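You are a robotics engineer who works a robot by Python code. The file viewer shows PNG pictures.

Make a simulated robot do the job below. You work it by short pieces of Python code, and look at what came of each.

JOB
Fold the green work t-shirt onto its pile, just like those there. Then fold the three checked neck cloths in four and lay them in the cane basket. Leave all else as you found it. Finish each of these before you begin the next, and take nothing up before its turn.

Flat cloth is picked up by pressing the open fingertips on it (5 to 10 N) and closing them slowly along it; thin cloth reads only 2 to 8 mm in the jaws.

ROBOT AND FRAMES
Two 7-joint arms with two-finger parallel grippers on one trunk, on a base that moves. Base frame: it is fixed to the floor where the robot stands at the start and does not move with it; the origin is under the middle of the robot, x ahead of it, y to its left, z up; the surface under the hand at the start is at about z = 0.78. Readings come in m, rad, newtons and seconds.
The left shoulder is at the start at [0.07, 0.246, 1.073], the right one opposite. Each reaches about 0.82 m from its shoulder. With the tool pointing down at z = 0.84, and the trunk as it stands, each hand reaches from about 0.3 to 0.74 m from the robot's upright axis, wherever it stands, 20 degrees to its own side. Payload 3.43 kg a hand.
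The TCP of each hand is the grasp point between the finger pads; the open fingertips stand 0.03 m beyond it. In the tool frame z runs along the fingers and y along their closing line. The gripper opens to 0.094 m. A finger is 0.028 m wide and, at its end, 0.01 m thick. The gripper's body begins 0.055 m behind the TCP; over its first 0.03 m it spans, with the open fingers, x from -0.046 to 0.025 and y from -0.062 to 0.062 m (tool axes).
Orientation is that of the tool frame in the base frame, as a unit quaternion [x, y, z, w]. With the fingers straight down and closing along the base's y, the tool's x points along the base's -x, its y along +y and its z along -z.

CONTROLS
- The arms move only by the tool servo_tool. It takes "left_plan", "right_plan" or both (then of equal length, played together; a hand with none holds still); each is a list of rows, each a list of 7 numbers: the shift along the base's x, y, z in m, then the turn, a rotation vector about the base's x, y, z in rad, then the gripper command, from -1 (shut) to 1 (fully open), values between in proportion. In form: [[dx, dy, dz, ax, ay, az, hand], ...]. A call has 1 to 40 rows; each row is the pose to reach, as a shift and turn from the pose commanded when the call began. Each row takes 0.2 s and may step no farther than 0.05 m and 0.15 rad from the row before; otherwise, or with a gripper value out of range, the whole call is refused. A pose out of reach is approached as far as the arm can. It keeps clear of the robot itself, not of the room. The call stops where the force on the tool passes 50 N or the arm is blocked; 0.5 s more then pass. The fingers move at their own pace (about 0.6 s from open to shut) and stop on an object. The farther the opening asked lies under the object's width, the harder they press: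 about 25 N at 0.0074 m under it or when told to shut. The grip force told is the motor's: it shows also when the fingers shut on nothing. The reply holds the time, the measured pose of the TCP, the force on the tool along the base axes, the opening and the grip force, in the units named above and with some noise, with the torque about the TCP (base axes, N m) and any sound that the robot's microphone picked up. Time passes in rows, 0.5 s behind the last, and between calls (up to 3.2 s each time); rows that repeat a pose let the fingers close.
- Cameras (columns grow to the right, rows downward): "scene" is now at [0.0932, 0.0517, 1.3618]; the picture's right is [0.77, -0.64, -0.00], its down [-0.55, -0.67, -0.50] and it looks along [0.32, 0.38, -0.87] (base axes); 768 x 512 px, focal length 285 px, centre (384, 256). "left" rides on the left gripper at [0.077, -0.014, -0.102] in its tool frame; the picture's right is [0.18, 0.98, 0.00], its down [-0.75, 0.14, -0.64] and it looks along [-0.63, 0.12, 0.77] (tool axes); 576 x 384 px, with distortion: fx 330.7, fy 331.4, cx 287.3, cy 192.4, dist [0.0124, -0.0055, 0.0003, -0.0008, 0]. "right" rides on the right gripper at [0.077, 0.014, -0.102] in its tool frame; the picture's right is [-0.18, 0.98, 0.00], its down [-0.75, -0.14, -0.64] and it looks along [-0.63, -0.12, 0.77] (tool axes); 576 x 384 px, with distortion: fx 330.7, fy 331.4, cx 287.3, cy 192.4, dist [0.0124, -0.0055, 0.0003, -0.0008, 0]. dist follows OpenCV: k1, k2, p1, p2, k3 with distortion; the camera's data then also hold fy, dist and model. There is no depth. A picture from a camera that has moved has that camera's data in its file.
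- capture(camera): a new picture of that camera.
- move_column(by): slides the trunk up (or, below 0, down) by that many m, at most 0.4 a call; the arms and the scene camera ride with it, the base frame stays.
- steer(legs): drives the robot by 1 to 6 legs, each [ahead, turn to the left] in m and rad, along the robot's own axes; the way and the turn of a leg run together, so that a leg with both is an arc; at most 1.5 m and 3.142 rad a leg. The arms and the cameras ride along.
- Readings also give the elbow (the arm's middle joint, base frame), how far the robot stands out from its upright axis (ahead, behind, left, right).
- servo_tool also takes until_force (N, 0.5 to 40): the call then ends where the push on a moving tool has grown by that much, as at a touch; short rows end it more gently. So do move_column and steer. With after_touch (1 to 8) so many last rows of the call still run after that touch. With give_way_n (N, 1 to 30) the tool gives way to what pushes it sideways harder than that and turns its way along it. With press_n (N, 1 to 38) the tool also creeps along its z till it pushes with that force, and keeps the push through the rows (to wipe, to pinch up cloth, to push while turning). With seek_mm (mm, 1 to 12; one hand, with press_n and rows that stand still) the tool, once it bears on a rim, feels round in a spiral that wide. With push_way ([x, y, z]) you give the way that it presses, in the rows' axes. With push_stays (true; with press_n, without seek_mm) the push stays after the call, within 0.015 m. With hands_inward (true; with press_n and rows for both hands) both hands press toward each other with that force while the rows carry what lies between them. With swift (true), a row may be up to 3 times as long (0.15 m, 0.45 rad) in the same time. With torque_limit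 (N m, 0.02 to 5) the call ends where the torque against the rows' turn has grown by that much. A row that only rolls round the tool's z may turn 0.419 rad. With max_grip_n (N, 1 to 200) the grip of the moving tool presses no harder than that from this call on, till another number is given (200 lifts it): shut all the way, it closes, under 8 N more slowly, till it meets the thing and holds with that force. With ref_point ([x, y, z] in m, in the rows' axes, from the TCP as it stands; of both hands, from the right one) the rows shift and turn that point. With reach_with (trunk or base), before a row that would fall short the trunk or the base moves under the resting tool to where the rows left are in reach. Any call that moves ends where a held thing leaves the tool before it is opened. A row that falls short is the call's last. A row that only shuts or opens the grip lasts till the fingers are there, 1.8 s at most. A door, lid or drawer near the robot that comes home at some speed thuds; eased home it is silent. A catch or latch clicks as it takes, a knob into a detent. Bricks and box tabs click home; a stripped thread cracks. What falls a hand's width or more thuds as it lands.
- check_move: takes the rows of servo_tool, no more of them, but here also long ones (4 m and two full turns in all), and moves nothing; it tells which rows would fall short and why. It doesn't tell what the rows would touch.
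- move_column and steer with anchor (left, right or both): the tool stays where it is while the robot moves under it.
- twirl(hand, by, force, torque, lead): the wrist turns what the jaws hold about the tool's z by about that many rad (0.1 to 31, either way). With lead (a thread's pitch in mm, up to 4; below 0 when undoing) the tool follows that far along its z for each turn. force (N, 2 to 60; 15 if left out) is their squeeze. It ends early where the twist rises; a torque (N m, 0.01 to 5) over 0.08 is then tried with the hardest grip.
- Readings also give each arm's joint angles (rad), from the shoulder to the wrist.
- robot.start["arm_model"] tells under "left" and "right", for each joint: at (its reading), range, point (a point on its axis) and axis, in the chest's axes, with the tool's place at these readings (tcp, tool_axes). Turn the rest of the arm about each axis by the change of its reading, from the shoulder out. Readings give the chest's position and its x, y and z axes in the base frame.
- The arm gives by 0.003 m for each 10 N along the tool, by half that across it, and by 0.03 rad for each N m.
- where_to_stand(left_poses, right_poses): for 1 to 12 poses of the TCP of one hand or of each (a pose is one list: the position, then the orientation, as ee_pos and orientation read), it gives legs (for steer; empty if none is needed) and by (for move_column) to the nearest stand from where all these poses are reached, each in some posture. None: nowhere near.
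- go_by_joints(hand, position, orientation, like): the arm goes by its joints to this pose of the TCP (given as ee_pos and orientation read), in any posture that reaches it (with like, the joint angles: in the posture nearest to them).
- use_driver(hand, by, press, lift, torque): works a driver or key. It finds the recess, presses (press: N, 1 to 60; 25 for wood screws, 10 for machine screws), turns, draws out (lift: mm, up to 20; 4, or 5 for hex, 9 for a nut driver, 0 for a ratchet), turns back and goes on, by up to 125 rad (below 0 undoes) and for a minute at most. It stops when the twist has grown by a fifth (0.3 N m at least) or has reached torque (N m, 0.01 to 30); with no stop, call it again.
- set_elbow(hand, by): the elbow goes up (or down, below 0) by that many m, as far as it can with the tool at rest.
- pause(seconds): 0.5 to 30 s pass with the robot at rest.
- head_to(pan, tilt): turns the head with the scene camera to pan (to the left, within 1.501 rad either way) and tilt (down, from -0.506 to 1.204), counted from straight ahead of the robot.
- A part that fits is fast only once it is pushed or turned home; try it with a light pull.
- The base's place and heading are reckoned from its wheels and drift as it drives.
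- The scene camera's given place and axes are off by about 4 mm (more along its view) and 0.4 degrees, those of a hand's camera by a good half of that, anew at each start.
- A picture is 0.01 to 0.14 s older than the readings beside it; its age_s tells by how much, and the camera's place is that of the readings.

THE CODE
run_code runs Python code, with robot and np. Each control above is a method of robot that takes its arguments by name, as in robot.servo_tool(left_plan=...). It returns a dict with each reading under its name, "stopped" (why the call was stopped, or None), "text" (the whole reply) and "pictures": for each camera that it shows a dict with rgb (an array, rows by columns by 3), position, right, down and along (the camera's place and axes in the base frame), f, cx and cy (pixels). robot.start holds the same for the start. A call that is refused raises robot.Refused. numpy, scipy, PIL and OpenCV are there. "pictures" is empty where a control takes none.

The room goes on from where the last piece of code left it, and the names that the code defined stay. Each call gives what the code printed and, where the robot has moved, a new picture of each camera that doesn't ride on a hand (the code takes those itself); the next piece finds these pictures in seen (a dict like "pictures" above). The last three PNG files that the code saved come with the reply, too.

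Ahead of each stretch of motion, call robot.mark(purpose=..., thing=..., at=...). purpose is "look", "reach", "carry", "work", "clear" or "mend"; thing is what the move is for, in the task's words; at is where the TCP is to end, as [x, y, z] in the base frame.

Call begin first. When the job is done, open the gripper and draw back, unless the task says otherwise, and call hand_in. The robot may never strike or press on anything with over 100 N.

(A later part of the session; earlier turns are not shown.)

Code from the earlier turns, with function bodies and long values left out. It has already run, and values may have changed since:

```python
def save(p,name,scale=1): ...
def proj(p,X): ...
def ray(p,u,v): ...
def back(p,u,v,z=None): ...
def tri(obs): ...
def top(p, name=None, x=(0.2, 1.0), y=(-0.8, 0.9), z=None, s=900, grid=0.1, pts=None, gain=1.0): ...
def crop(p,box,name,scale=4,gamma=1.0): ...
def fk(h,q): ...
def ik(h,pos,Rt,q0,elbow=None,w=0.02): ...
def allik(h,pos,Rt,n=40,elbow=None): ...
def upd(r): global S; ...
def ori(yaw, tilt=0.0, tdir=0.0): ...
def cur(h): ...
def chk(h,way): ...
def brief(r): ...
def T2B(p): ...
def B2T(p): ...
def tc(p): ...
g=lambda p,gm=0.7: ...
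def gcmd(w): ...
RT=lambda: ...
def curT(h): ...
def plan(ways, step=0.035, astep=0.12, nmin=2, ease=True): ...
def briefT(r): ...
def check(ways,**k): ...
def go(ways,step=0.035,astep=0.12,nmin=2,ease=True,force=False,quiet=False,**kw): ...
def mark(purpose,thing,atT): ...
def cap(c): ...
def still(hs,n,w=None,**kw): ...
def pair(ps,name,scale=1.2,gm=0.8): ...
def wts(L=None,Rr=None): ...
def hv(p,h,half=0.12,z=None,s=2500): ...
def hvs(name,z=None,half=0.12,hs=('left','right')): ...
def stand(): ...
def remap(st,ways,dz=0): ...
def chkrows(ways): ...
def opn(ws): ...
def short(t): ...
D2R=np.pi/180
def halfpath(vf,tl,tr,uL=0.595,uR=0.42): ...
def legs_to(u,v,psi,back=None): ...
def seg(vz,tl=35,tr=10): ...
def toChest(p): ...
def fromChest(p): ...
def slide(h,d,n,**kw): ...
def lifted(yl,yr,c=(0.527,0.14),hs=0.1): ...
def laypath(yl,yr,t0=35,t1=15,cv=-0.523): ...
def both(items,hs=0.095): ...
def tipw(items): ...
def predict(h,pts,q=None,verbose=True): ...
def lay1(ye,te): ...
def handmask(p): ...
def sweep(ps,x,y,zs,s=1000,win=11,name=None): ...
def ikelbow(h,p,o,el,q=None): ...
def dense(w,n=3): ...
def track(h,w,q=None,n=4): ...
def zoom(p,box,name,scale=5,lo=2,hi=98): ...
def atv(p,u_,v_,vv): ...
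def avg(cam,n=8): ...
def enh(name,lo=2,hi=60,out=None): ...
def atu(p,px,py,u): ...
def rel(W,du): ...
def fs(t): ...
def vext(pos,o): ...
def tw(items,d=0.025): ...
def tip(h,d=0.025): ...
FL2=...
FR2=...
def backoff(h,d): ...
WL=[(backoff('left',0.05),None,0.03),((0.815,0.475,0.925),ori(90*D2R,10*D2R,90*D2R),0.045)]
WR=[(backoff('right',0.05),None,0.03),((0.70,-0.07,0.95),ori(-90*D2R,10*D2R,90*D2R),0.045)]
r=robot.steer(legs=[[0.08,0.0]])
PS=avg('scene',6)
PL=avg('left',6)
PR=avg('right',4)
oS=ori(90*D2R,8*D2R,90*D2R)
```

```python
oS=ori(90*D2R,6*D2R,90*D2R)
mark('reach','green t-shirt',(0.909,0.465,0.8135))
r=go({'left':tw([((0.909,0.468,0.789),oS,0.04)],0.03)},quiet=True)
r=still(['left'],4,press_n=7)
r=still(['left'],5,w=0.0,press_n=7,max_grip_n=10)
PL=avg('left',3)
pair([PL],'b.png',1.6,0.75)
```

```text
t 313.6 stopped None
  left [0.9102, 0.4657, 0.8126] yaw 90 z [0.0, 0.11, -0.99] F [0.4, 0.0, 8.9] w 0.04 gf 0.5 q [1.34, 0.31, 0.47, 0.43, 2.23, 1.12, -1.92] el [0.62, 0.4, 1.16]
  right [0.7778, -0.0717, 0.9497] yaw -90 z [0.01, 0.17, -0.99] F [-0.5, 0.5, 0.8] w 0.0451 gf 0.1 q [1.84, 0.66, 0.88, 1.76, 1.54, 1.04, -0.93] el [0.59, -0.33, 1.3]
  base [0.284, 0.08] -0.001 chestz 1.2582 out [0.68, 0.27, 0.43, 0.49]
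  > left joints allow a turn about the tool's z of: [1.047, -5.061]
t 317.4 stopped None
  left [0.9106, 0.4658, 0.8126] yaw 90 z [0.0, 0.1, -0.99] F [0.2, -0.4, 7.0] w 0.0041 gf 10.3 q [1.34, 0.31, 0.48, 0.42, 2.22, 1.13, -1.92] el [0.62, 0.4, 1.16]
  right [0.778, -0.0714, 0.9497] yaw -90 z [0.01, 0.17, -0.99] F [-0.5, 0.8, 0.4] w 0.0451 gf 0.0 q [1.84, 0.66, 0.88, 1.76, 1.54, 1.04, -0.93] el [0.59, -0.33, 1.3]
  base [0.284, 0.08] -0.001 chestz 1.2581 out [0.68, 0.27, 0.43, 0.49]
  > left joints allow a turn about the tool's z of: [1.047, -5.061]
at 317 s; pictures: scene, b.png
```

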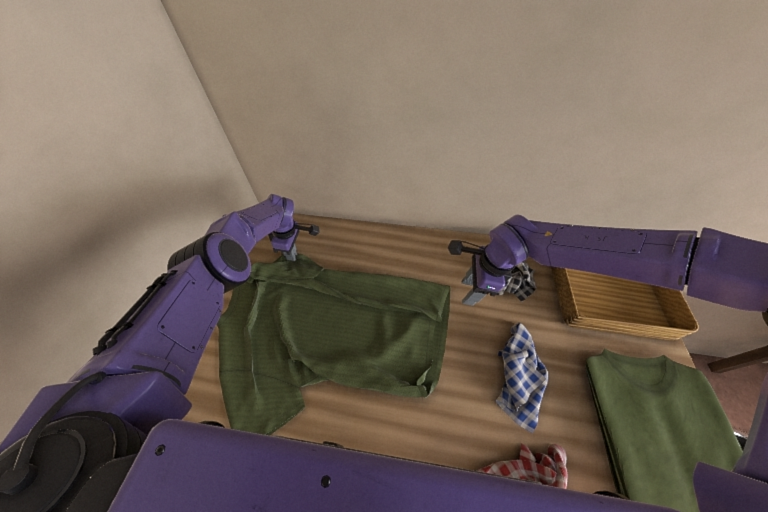

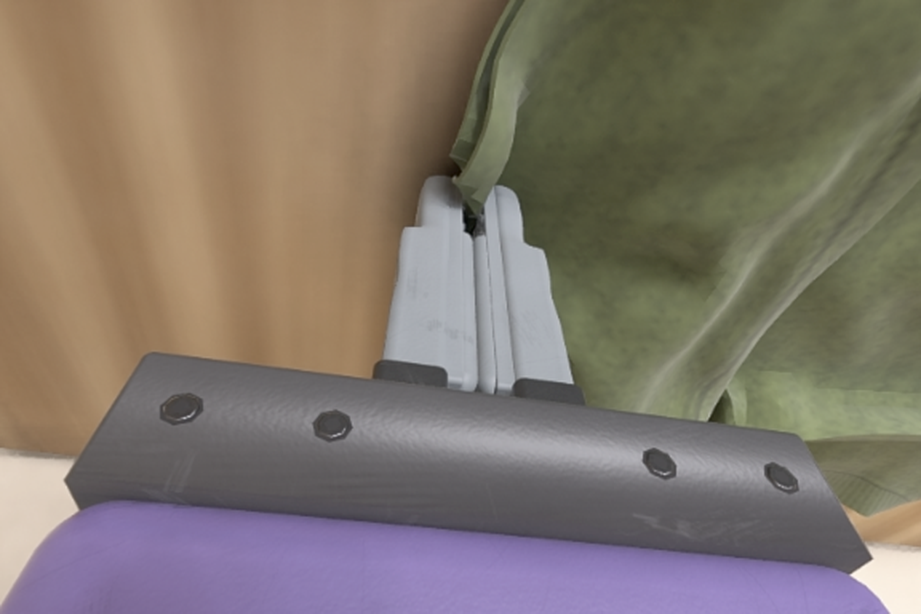

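```python
oV=ori(90*D2R)
W=tw([((0.895,0.468,0.87),oS,None),((0.84,0.47,0.945),oS,None),((0.775,0.472,0.935),oS,None),((0.718,0.472,0.875),oV,None),((0.692,0.472,0.808),ori(90*D2R,8*D2R,180*D2R),None)],0.03)
track('left',[curT('left')]+[(np.array(a),b) for a,b,c in W])
mark('work','green t-shirt',W[-1][0])
r=go({'left':W},step=0.028)
PS=avg('scene',6); PL=avg('left',6)
top(PS,'a.png',x=(0.4,1.1),y=(-0.2,0.7),z=0.783,s=1300,grid=0.1)
pair([PL],'b.png',1.6,0.75)
```

```text
[0.9  0.46 0.9 ] [ 1.77  0.44  0.37  0.98  2.14  1.04 -1.72] 0.0 el [0.62 0.44 1.28]
[0.84 0.47 0.97] [ 2.16  0.55  0.22  1.44  2.06  0.99 -1.58] 0.0 el [0.58 0.47 1.37]
[0.78 0.47 0.96] [ 2.32  0.6   0.09  1.73  1.98  0.84 -1.41] 0.0 el [0.55 0.49 1.4 ]
[0.72 0.47 0.9 ] [ 2.28  0.73  0.01  1.85  1.94  0.62 -1.34] 0.0 el [0.54 0.52 1.37]
[0.7  0.47 0.84] [ 2.    0.71  0.13  1.69  1.99  0.67 -1.42] 0.0 el [0.57 0.51 1.32]
t 321.4 stopped None
  left [0.6963, 0.4722, 0.8341] yaw 90 z [-0.14, 0.0, -0.99] F [0.5, 0.9, 0.5] w 0.0041 gf 9.6 q [1.98, 0.73, 0.13, 1.7, 1.96, 0.66, -1.4] el [0.57, 0.51, 1.31]
  right [0.7788, -0.0709, 0.9493] yaw -90 z [0.01, 0.17, -0.99] F [-0.4, 0.8, -0.1] w 0.0451 gf 0.1 q [1.84, 0.66, 0.88, 1.76, 1.54, 1.04, -0.93] el [0.59, -0.33, 1.3]
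  base [0.284, 0.08] -0.001 chestz 1.2582 out [0.55, 0.27, 0.51, 0.48]
  > left joints allow a turn about the tool's z of: [1.571, -4.887]
at 321 s; pictures: scene, a.png, b.png
```

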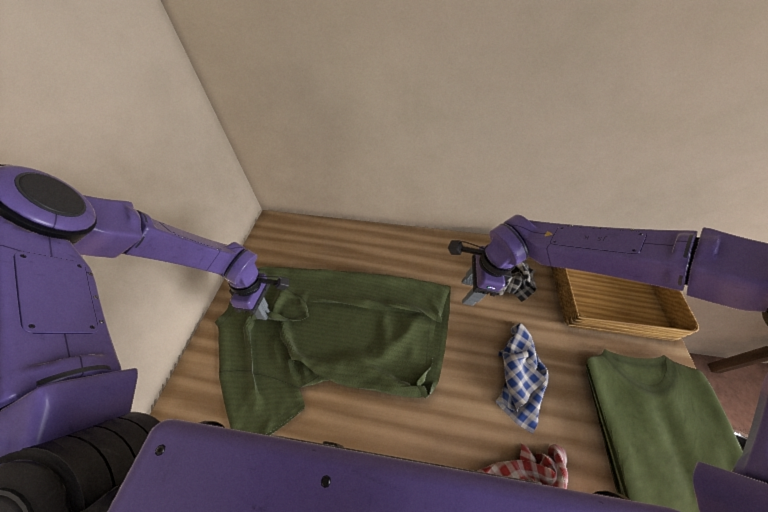

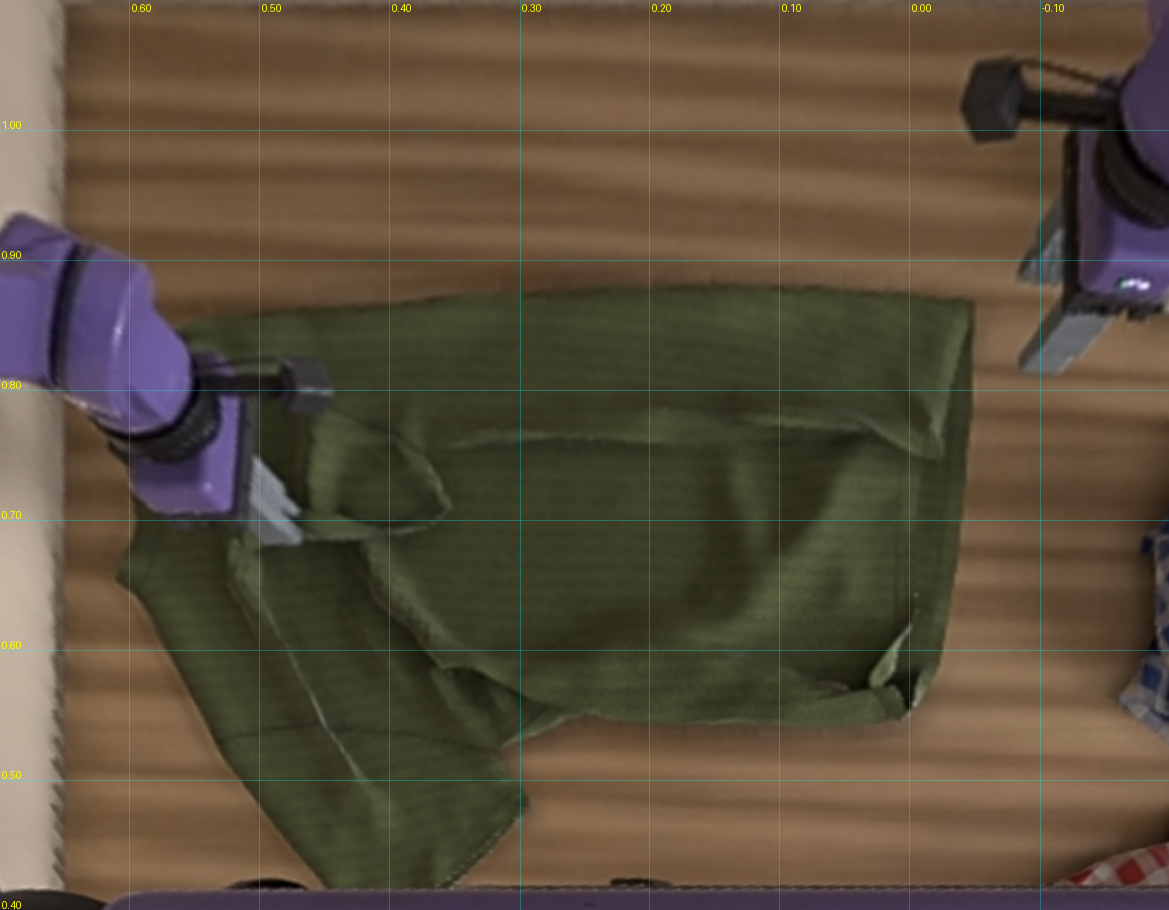

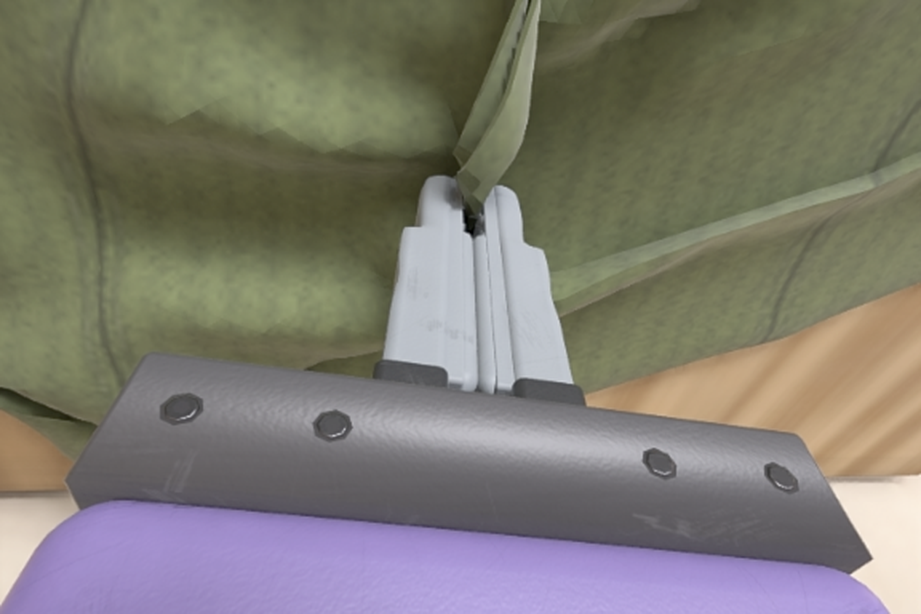

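```python
mark('clear','green t-shirt',(0.66,0.43,0.93))
r=opn({'left':0.024})
oV=ori(90*D2R)
WL=[((0.665,0.468,0.838),ori(90*D2R,5*D2R,180*D2R),0.026),((0.645,0.455,0.87),oV,0.035),((0.66,0.43,0.93),oV,0.045)]
WR=[((0.785,-0.05,0.945),None,None),((0.795,-0.02,0.94),None,None),((0.805,0.01,0.93),ori(-90*D2R),0.045)]
track('left',[curT('left')]+[(np.array(a),b) for a,b,c in WL])
r=go({'left':WL,'right':WR},step=0.025)
mark('reach','green t-shirt',(0.555,0.01,0.93))
r=robot.steer(legs=[[-0.25,0.0]]); upd(r); briefT(r)
PS=avg('scene',6); PL=avg('left',6); PR=avg('right',6)
top(PS,'a.png',x=(0.3,1.0),y=(-0.2,0.7),z=0.783,s=1300,grid=0.1)
pair([PL,PR],'b.png',1.6,0.75)
```

```text
[0.66 0.47 0.84] [ 2.08  0.71  0.02  1.85  1.89  0.5  -1.22] 0.0 el [0.56 0.51 1.34]
[0.64 0.46 0.87] [ 2.25  0.6  -0.14  2.06  1.79  0.29 -0.94] 0.0 el [0.56 0.49 1.38]
[0.66 0.43 0.93] [ 2.46  0.6  -0.11  2.15  1.87  0.48 -1.07] 0.0 el [0.53 0.49 1.42]
t 325.1 stopped None
  left [0.6601, 0.4298, 0.9298] yaw 90 z [-0.0, 0.0, -1.0] F [0.3, 0.2, -0.3] w 0.044 gf 0.1 q [2.46, 0.6, -0.12, 2.16, 1.87, 0.48, -1.06] el [0.53, 0.49, 1.42]
  right [0.8052, 0.0103, 0.93] yaw -90 z [0.0, 0.01, -1.0] F [0.1, -0.2, 0.6] w 0.0451 gf 0.0 q [1.76, 0.27, 0.91, 1.48, 1.54, 1.17, -0.84] el [0.64, -0.22, 1.29]
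  base [0.284, 0.08] -0.001 chestz 1.2576 out [0.58, 0.27, 0.49, 0.38]
  > left joints allow a turn about the tool's z of: [1.92, -4.712]
  > right joints allow a turn about the tool's z of: [3.84, -2.094]
t 327.7 stopped None
  left [0.4147, 0.4318, 0.929] yaw 90 z [-0.01, 0.0, -1.0] F [1.1, 0.2, -0.5] w 0.044 gf 0.1 q [2.46, 0.6, -0.12, 2.16, 1.87, 0.47, -1.06] el [0.28, 0.49, 1.42]
  right [0.5594, 0.012, 0.9295] yaw -90 z [-0.0, 0.01, -1.0] F [0.0, -0.3, 0.2] w 0.0451 gf 0.2 q [1.76, 0.27, 0.91, 1.48, 1.54, 1.17, -0.84] el [0.39, -0.22, 1.29]
  base [0.039, 0.082] -0.005 chestz 1.2575 out [0.58, 0.27, 0.48, 0.38]
at 328 s; pictures: scene, a.png, b.png
```

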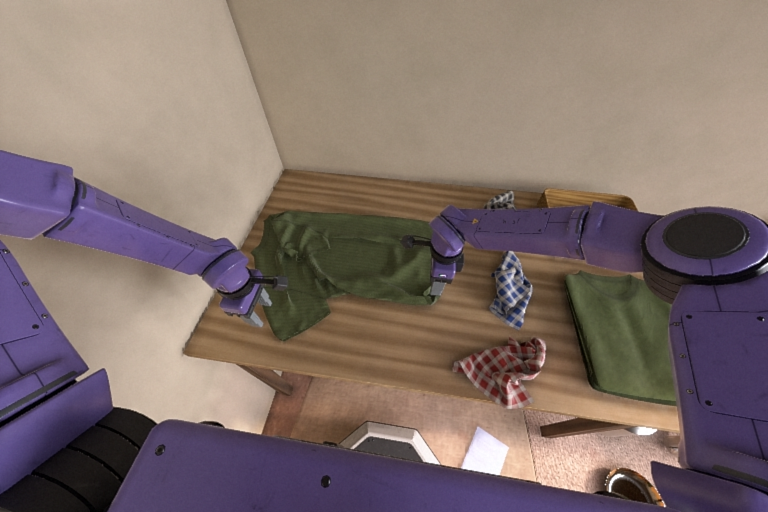

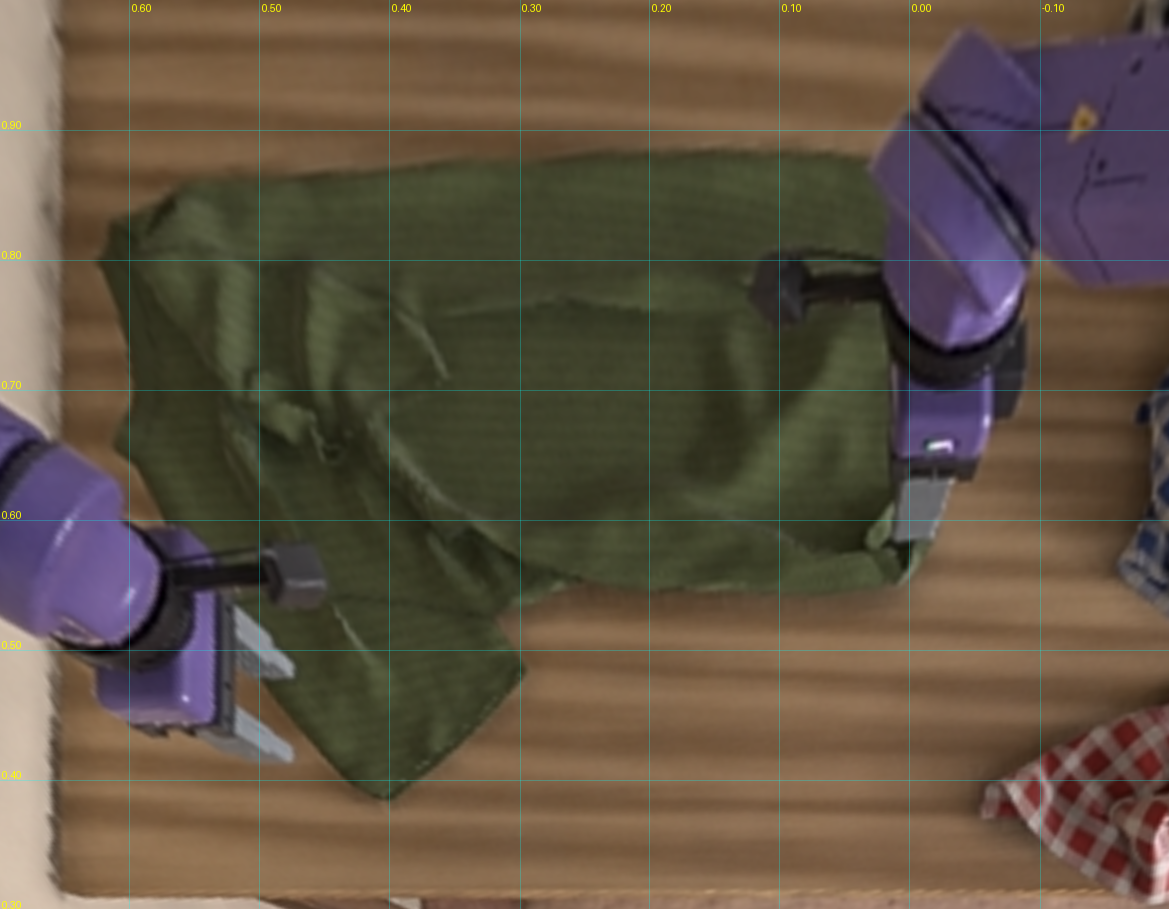

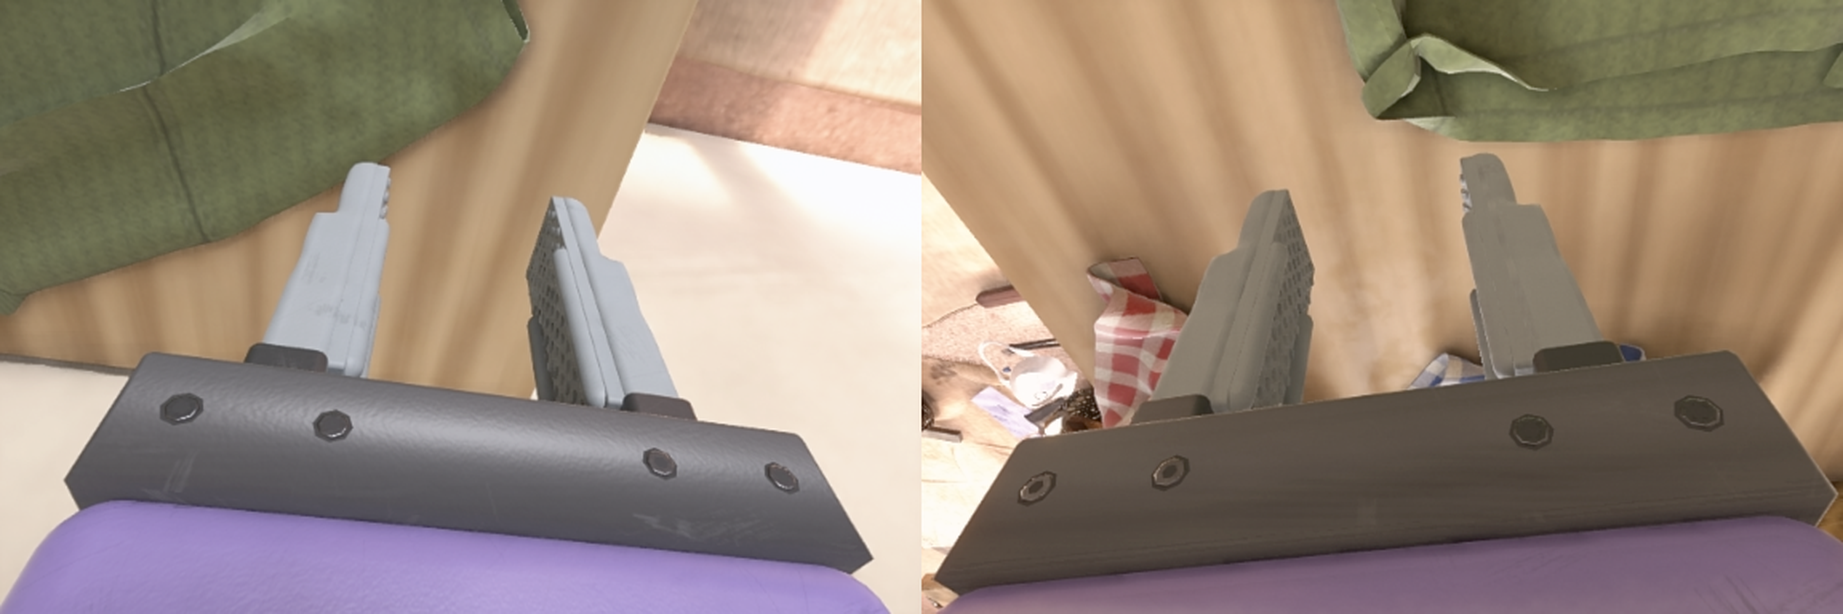

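```python
PR=avg('right',12)
crop(PR,(240,0,440,110),'a.png',7,0.75)
top(PR,'b.png',x=(0.50,0.68),y=(-0.05,0.07),z=0.787,s=5000,grid=0.02)
top(PL,'c.png',x=(0.36,0.60),y=(0.36,0.58),z=0.785,s=3500,grid=0.02)
```

```text
at 328 s; pictures: a.png, b.png, c.png
```

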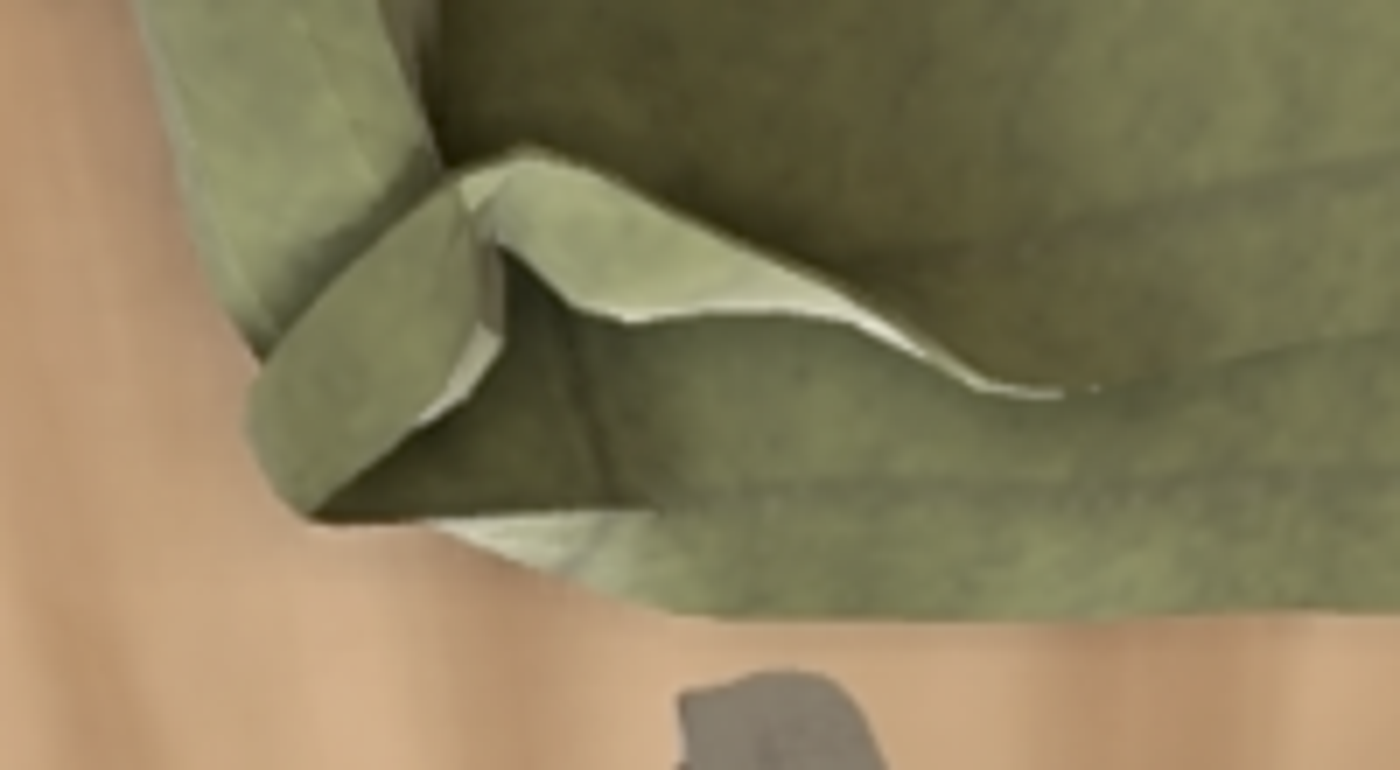

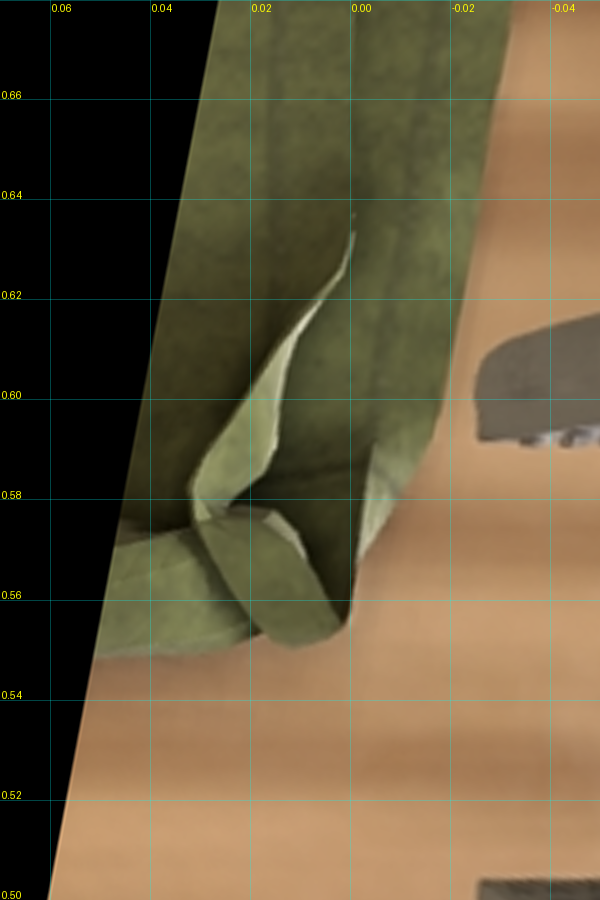

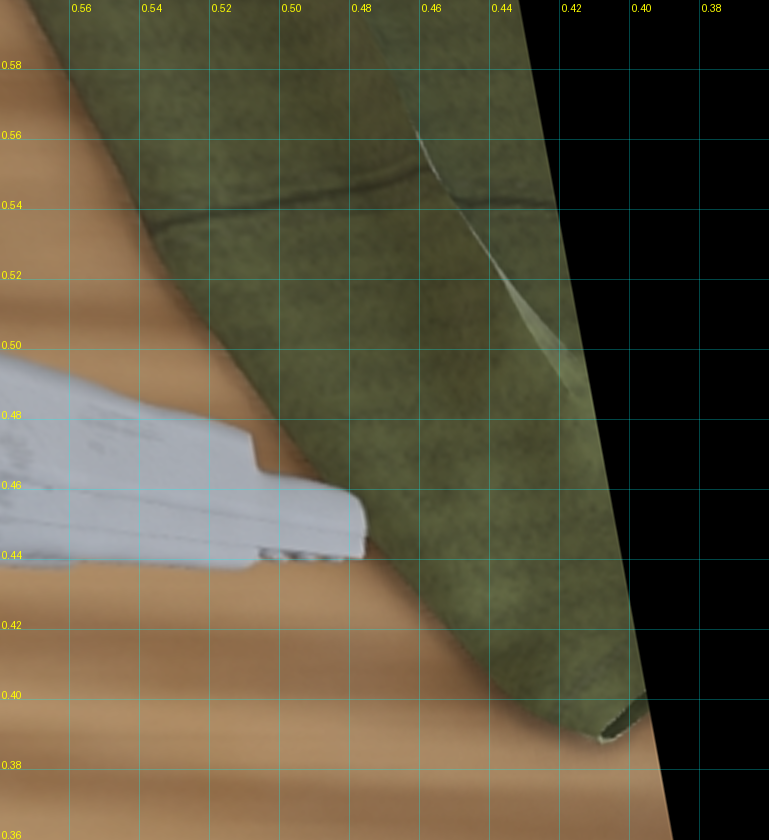

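```python
oN=ori(-90*D2R)
mark('reach','green t-shirt',(0.55,0.02,0.8165))
WL=[((0.414,0.42,0.88),oV,0.044),((0.414,0.414,0.84),oV,0.044),((0.414,0.412,0.83),oV,0.044),((0.414,0.412,0.819),oV,0.044)]
WR=[((0.605,0.035,0.865),oN,0.045),((0.611,0.042,0.819),oN,0.045),((0.585,0.036,0.8165),oN,0.045),((0.548,0.022,0.8165),oN,0.045)]
r=go({'left':WL,'right':WR},step=0.02)
PL=avg('left',6); PR=avg('right',6); PS=avg('scene',6)
pair([PL,PR],'b.png',1.6,0.75)
top(PR,'a.png',x=(0.48,0.66),y=(-0.05,0.08),z=0.785,s=5000,grid=0.02)
```

```text
t 330.5 stopped None
  left [0.4141, 0.4121, 0.8195] yaw 90 z [0.0, -0.0, -1.0] F [1.0, -0.1, -0.4] w 0.044 gf 0.1 q [1.99, 0.34, -0.07, 1.95, 1.74, 0.08, -0.54] el [0.37, 0.42, 1.34]
  right [0.5471, 0.022, 0.8174] yaw -90 z [0.0, -0.0, -1.0] F [0.7, 0.4, 0.6] w 0.0451 gf 0.0 q [1.5, 0.16, 0.86, 1.27, 1.47, 1.01, -0.77] el [0.4, -0.19, 1.21]
  base [0.039, 0.082] -0.005 chestz 1.2583 out [0.57, 0.27, 0.41, 0.35]
  > left joints allow a turn about the tool's z of: [2.443, -4.538]
  > right joints allow a turn about the tool's z of: [3.84, -2.094]
at 331 s; pictures: scene, b.png, a.png
```

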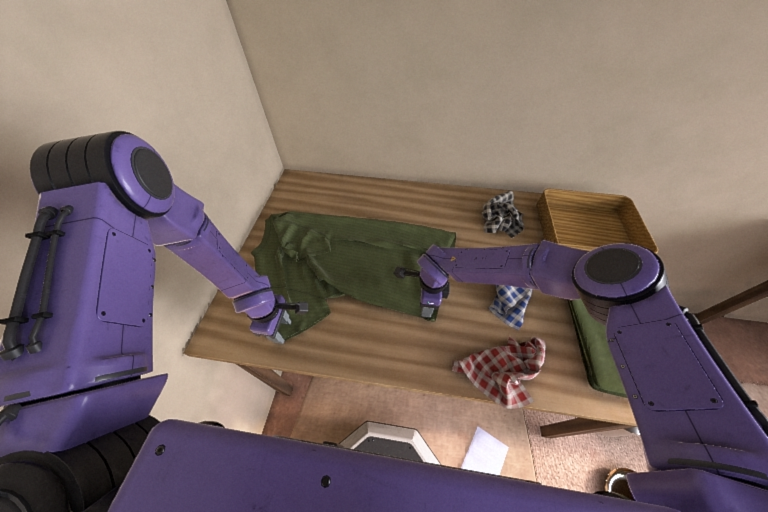

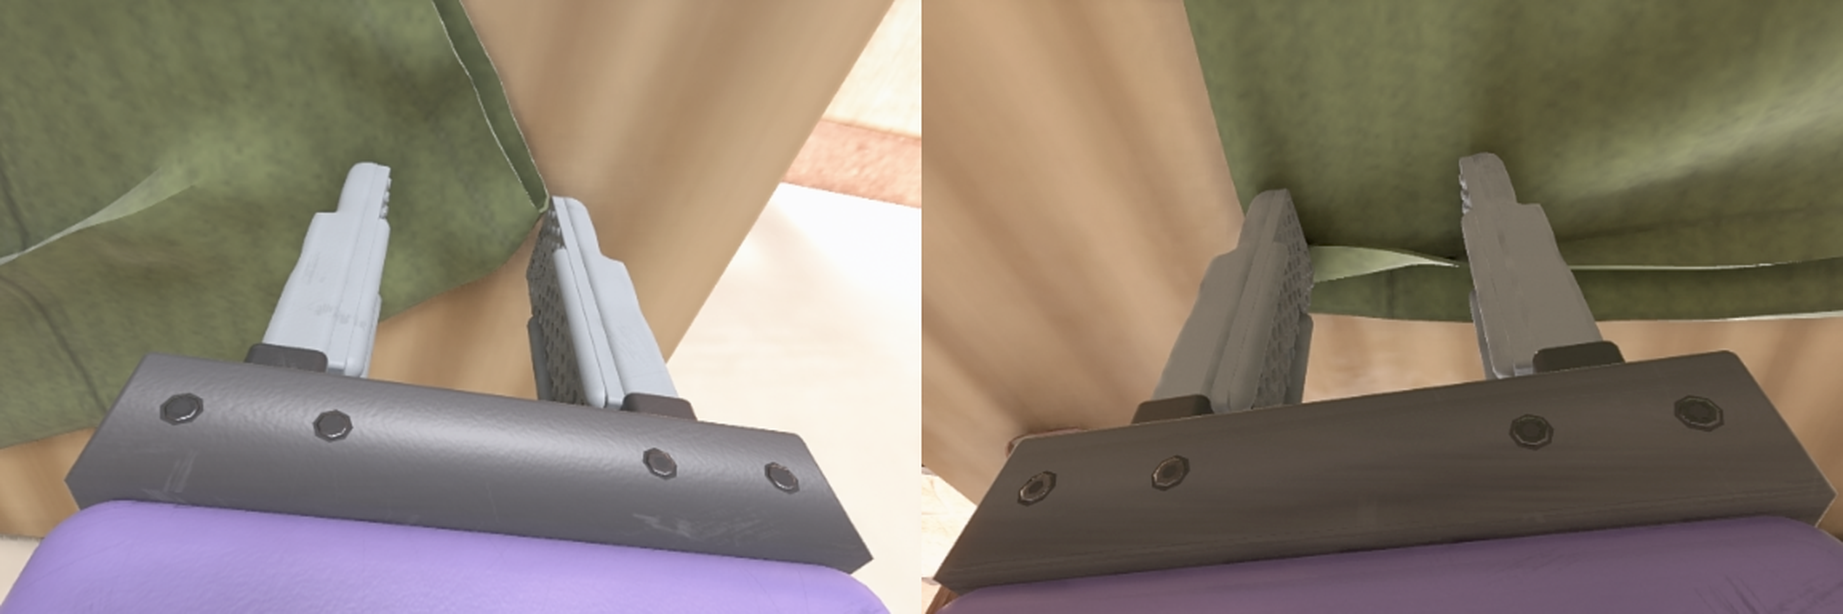

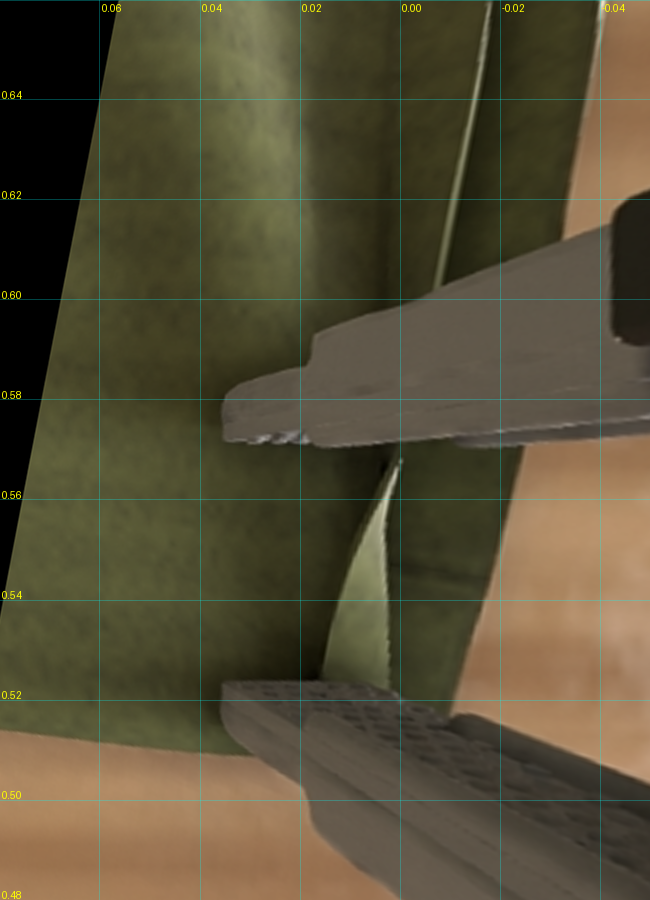

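```python
r=go({'left':[((0.416,0.412,0.817),oV,None)],'right':[((0.538,0.019,0.8165),oN,None)]},quiet=True,nmin=1)
r=still(['left','right'],4,press_n=7)
r=still(['left','right'],5,w=0.0,press_n=7,max_grip_n=10)
PL=avg('left',4); PR=avg('right',4); PS=avg('scene',6)
pair([PL,PR],'b.png',1.6,0.75)
top(PS,'a.png',x=(0.3,1.0),y=(-0.2,0.7),z=0.783,s=1300,grid=0.1)
```

```text
t 333.0 stopped None
  left [0.4151, 0.4118, 0.8118] yaw 90 z [0.01, 0.01, -1.0] F [-1.0, 0.3, 8.4] w 0.044 gf 0.0 q [1.96, 0.3, -0.07, 1.92, 1.74, 0.06, -0.49] el [0.38, 0.41, 1.33]
  right [0.5381, 0.0194, 0.8138] yaw -90 z [-0.0, 0.0, -1.0] F [1.9, 0.4, 6.8] w 0.0448 gf 0.2 q [1.5, 0.17, 0.86, 1.3, 1.46, 1.0, -0.75] el [0.4, -0.19, 1.21]
  base [0.039, 0.082] -0.005 chestz 1.2585 out [0.56, 0.27, 0.39, 0.35]
  > left joints allow a turn about the tool's z of: [2.443, -4.538]
  > right joints allow a turn about the tool's z of: [3.84, -2.269]
t 337.2 stopped None
  left [0.4163, 0.4121, 0.812] yaw 90 z [0.0, 0.0, -1.0] F [1.9, -0.2, 6.2] w 0.0037 gf 10.4 q [1.96, 0.35, -0.04, 1.92, 1.72, 0.11, -0.54] el [0.37, 0.43, 1.33]
  right [0.5378, 0.0192, 0.8139] yaw -90 z [-0.01, 0.0, -1.0] F [-1.0, 0.5, 7.3] w 0.0041 gf 11.2 q [1.5, 0.17, 0.86, 1.3, 1.46, 1.0, -0.76] el [0.39, -0.19, 1.21]
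  base [0.039, 0.082] -0.005 chestz 1.2584 out [0.56, 0.27, 0.41, 0.35]
  > left joints allow a turn about the tool's z of: [2.443, -4.538]
  > right joints allow a turn about the tool's z of: [3.84, -2.269]
at 338 s; pictures: scene, b.png, a.png
```

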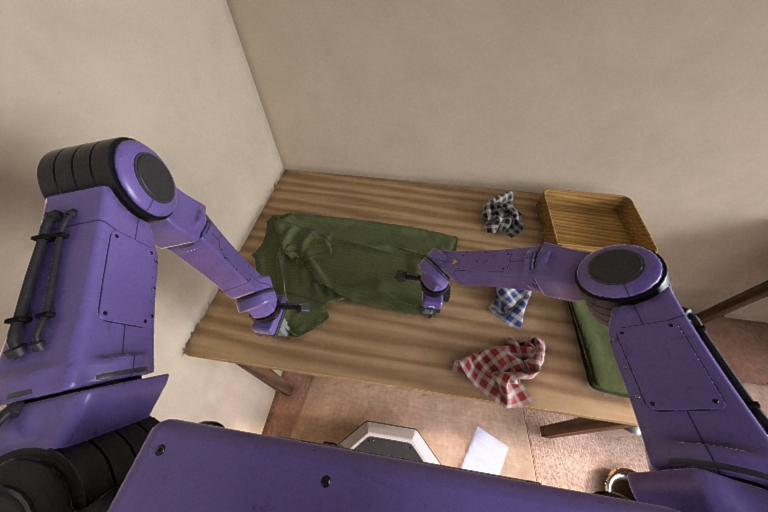

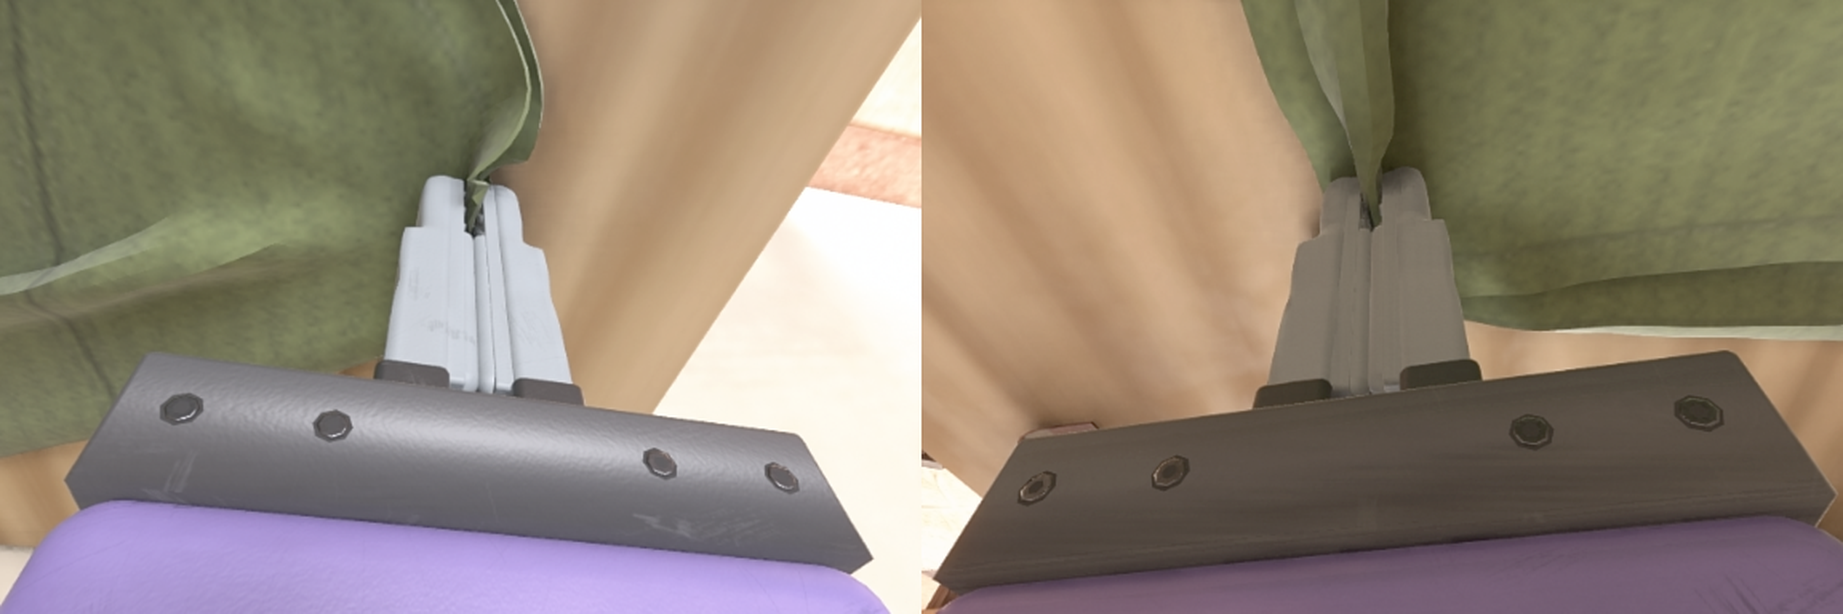

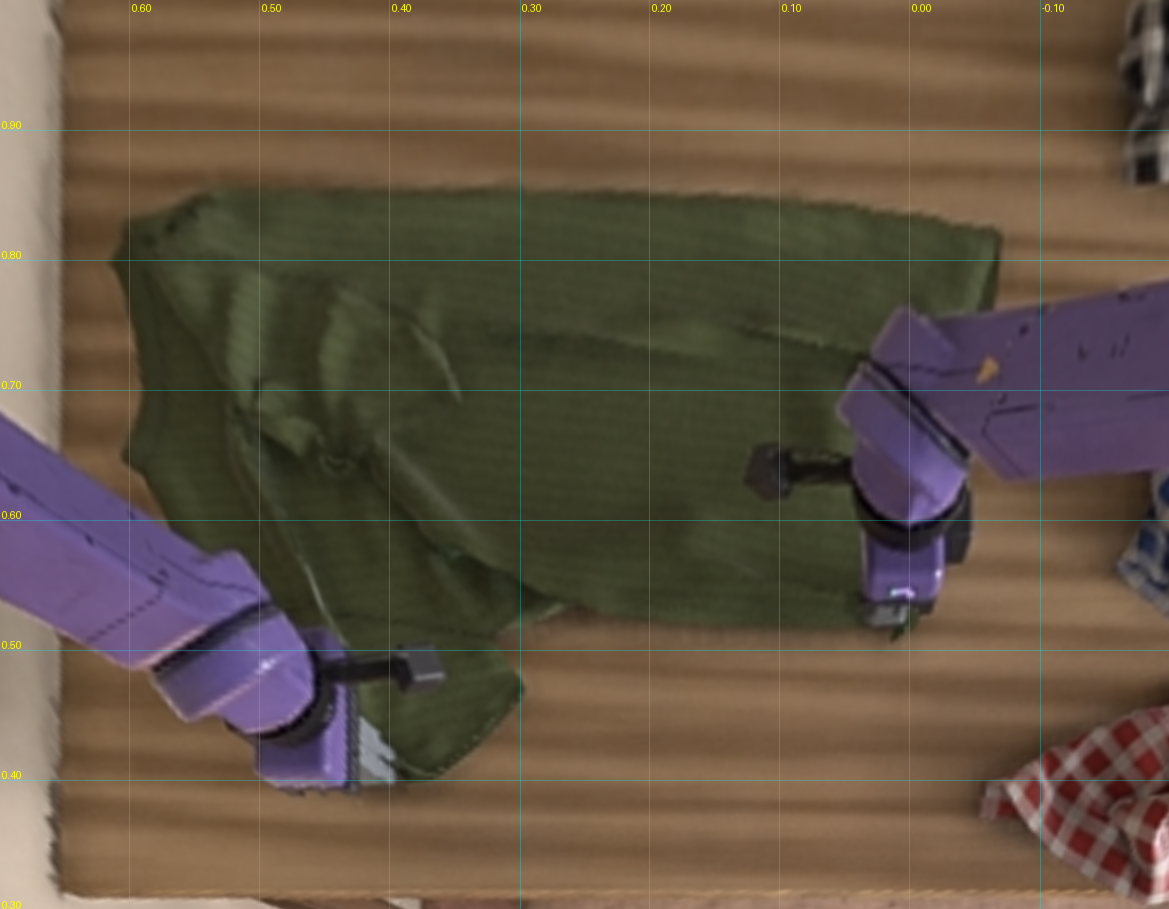

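```python
mark('work','green t-shirt',(0.40,0.455,0.93))
WL=[((0.415,0.425,0.87),oV,None),((0.405,0.457,0.94),oV,None)]
WR=[((0.54,0.0,0.85),oN,None),((0.545,-0.05,0.885),oN,None)]
track('left',[curT('left')]+[(np.array(a),b) for a,b,c in WL])
r=go({'left':WL,'right':WR},step=0.02)
PL=avg('left',4); PR=avg('right',4); PS=avg('scene',6)
pair([PL,PR],'b.png',1.6,0.75)
top(PS,'a.png',x=(0.3,1.0),y=(-0.2,0.7),z=0.783,s=1300,grid=0.1)
```

```text
[0.42 0.42 0.87] [ 2.21  0.53 -0.06  2.05  1.78  0.3  -0.84] 0.0 el [0.33 0.47 1.38]
[0.4  0.46 0.94] [ 2.56  0.67 -0.21  2.17  1.87  0.51 -1.18] 0.0 el [0.26 0.51 1.43]
t 340.5 stopped None
  left [0.404, 0.4565, 0.9369] yaw 90 z [-0.0, 0.0, -1.0] F [1.1, -1.2, -0.8] w 0.0037 gf 9.8 q [2.55, 0.67, -0.21, 2.17, 1.85, 0.5, -1.15] el [0.26, 0.51, 1.42]
  right [0.545, -0.0499, 0.8821] yaw -90 z [0.0, -0.0, -1.0] F [0.3, 1.9, 0.1] w 0.0037 gf 10.9 q [1.71, 0.41, 0.83, 1.56, 1.46, 1.05, -0.82] el [0.38, -0.26, 1.27]
  base [0.039, 0.082] -0.005 chestz 1.2572 out [0.56, 0.27, 0.5, 0.42]
  > left joints allow a turn about the tool's z of: [1.92, -4.712]
  > right joints allow a turn about the tool's z of: [3.84, -2.094]
at 341 s; pictures: scene, b.png, a.png
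```

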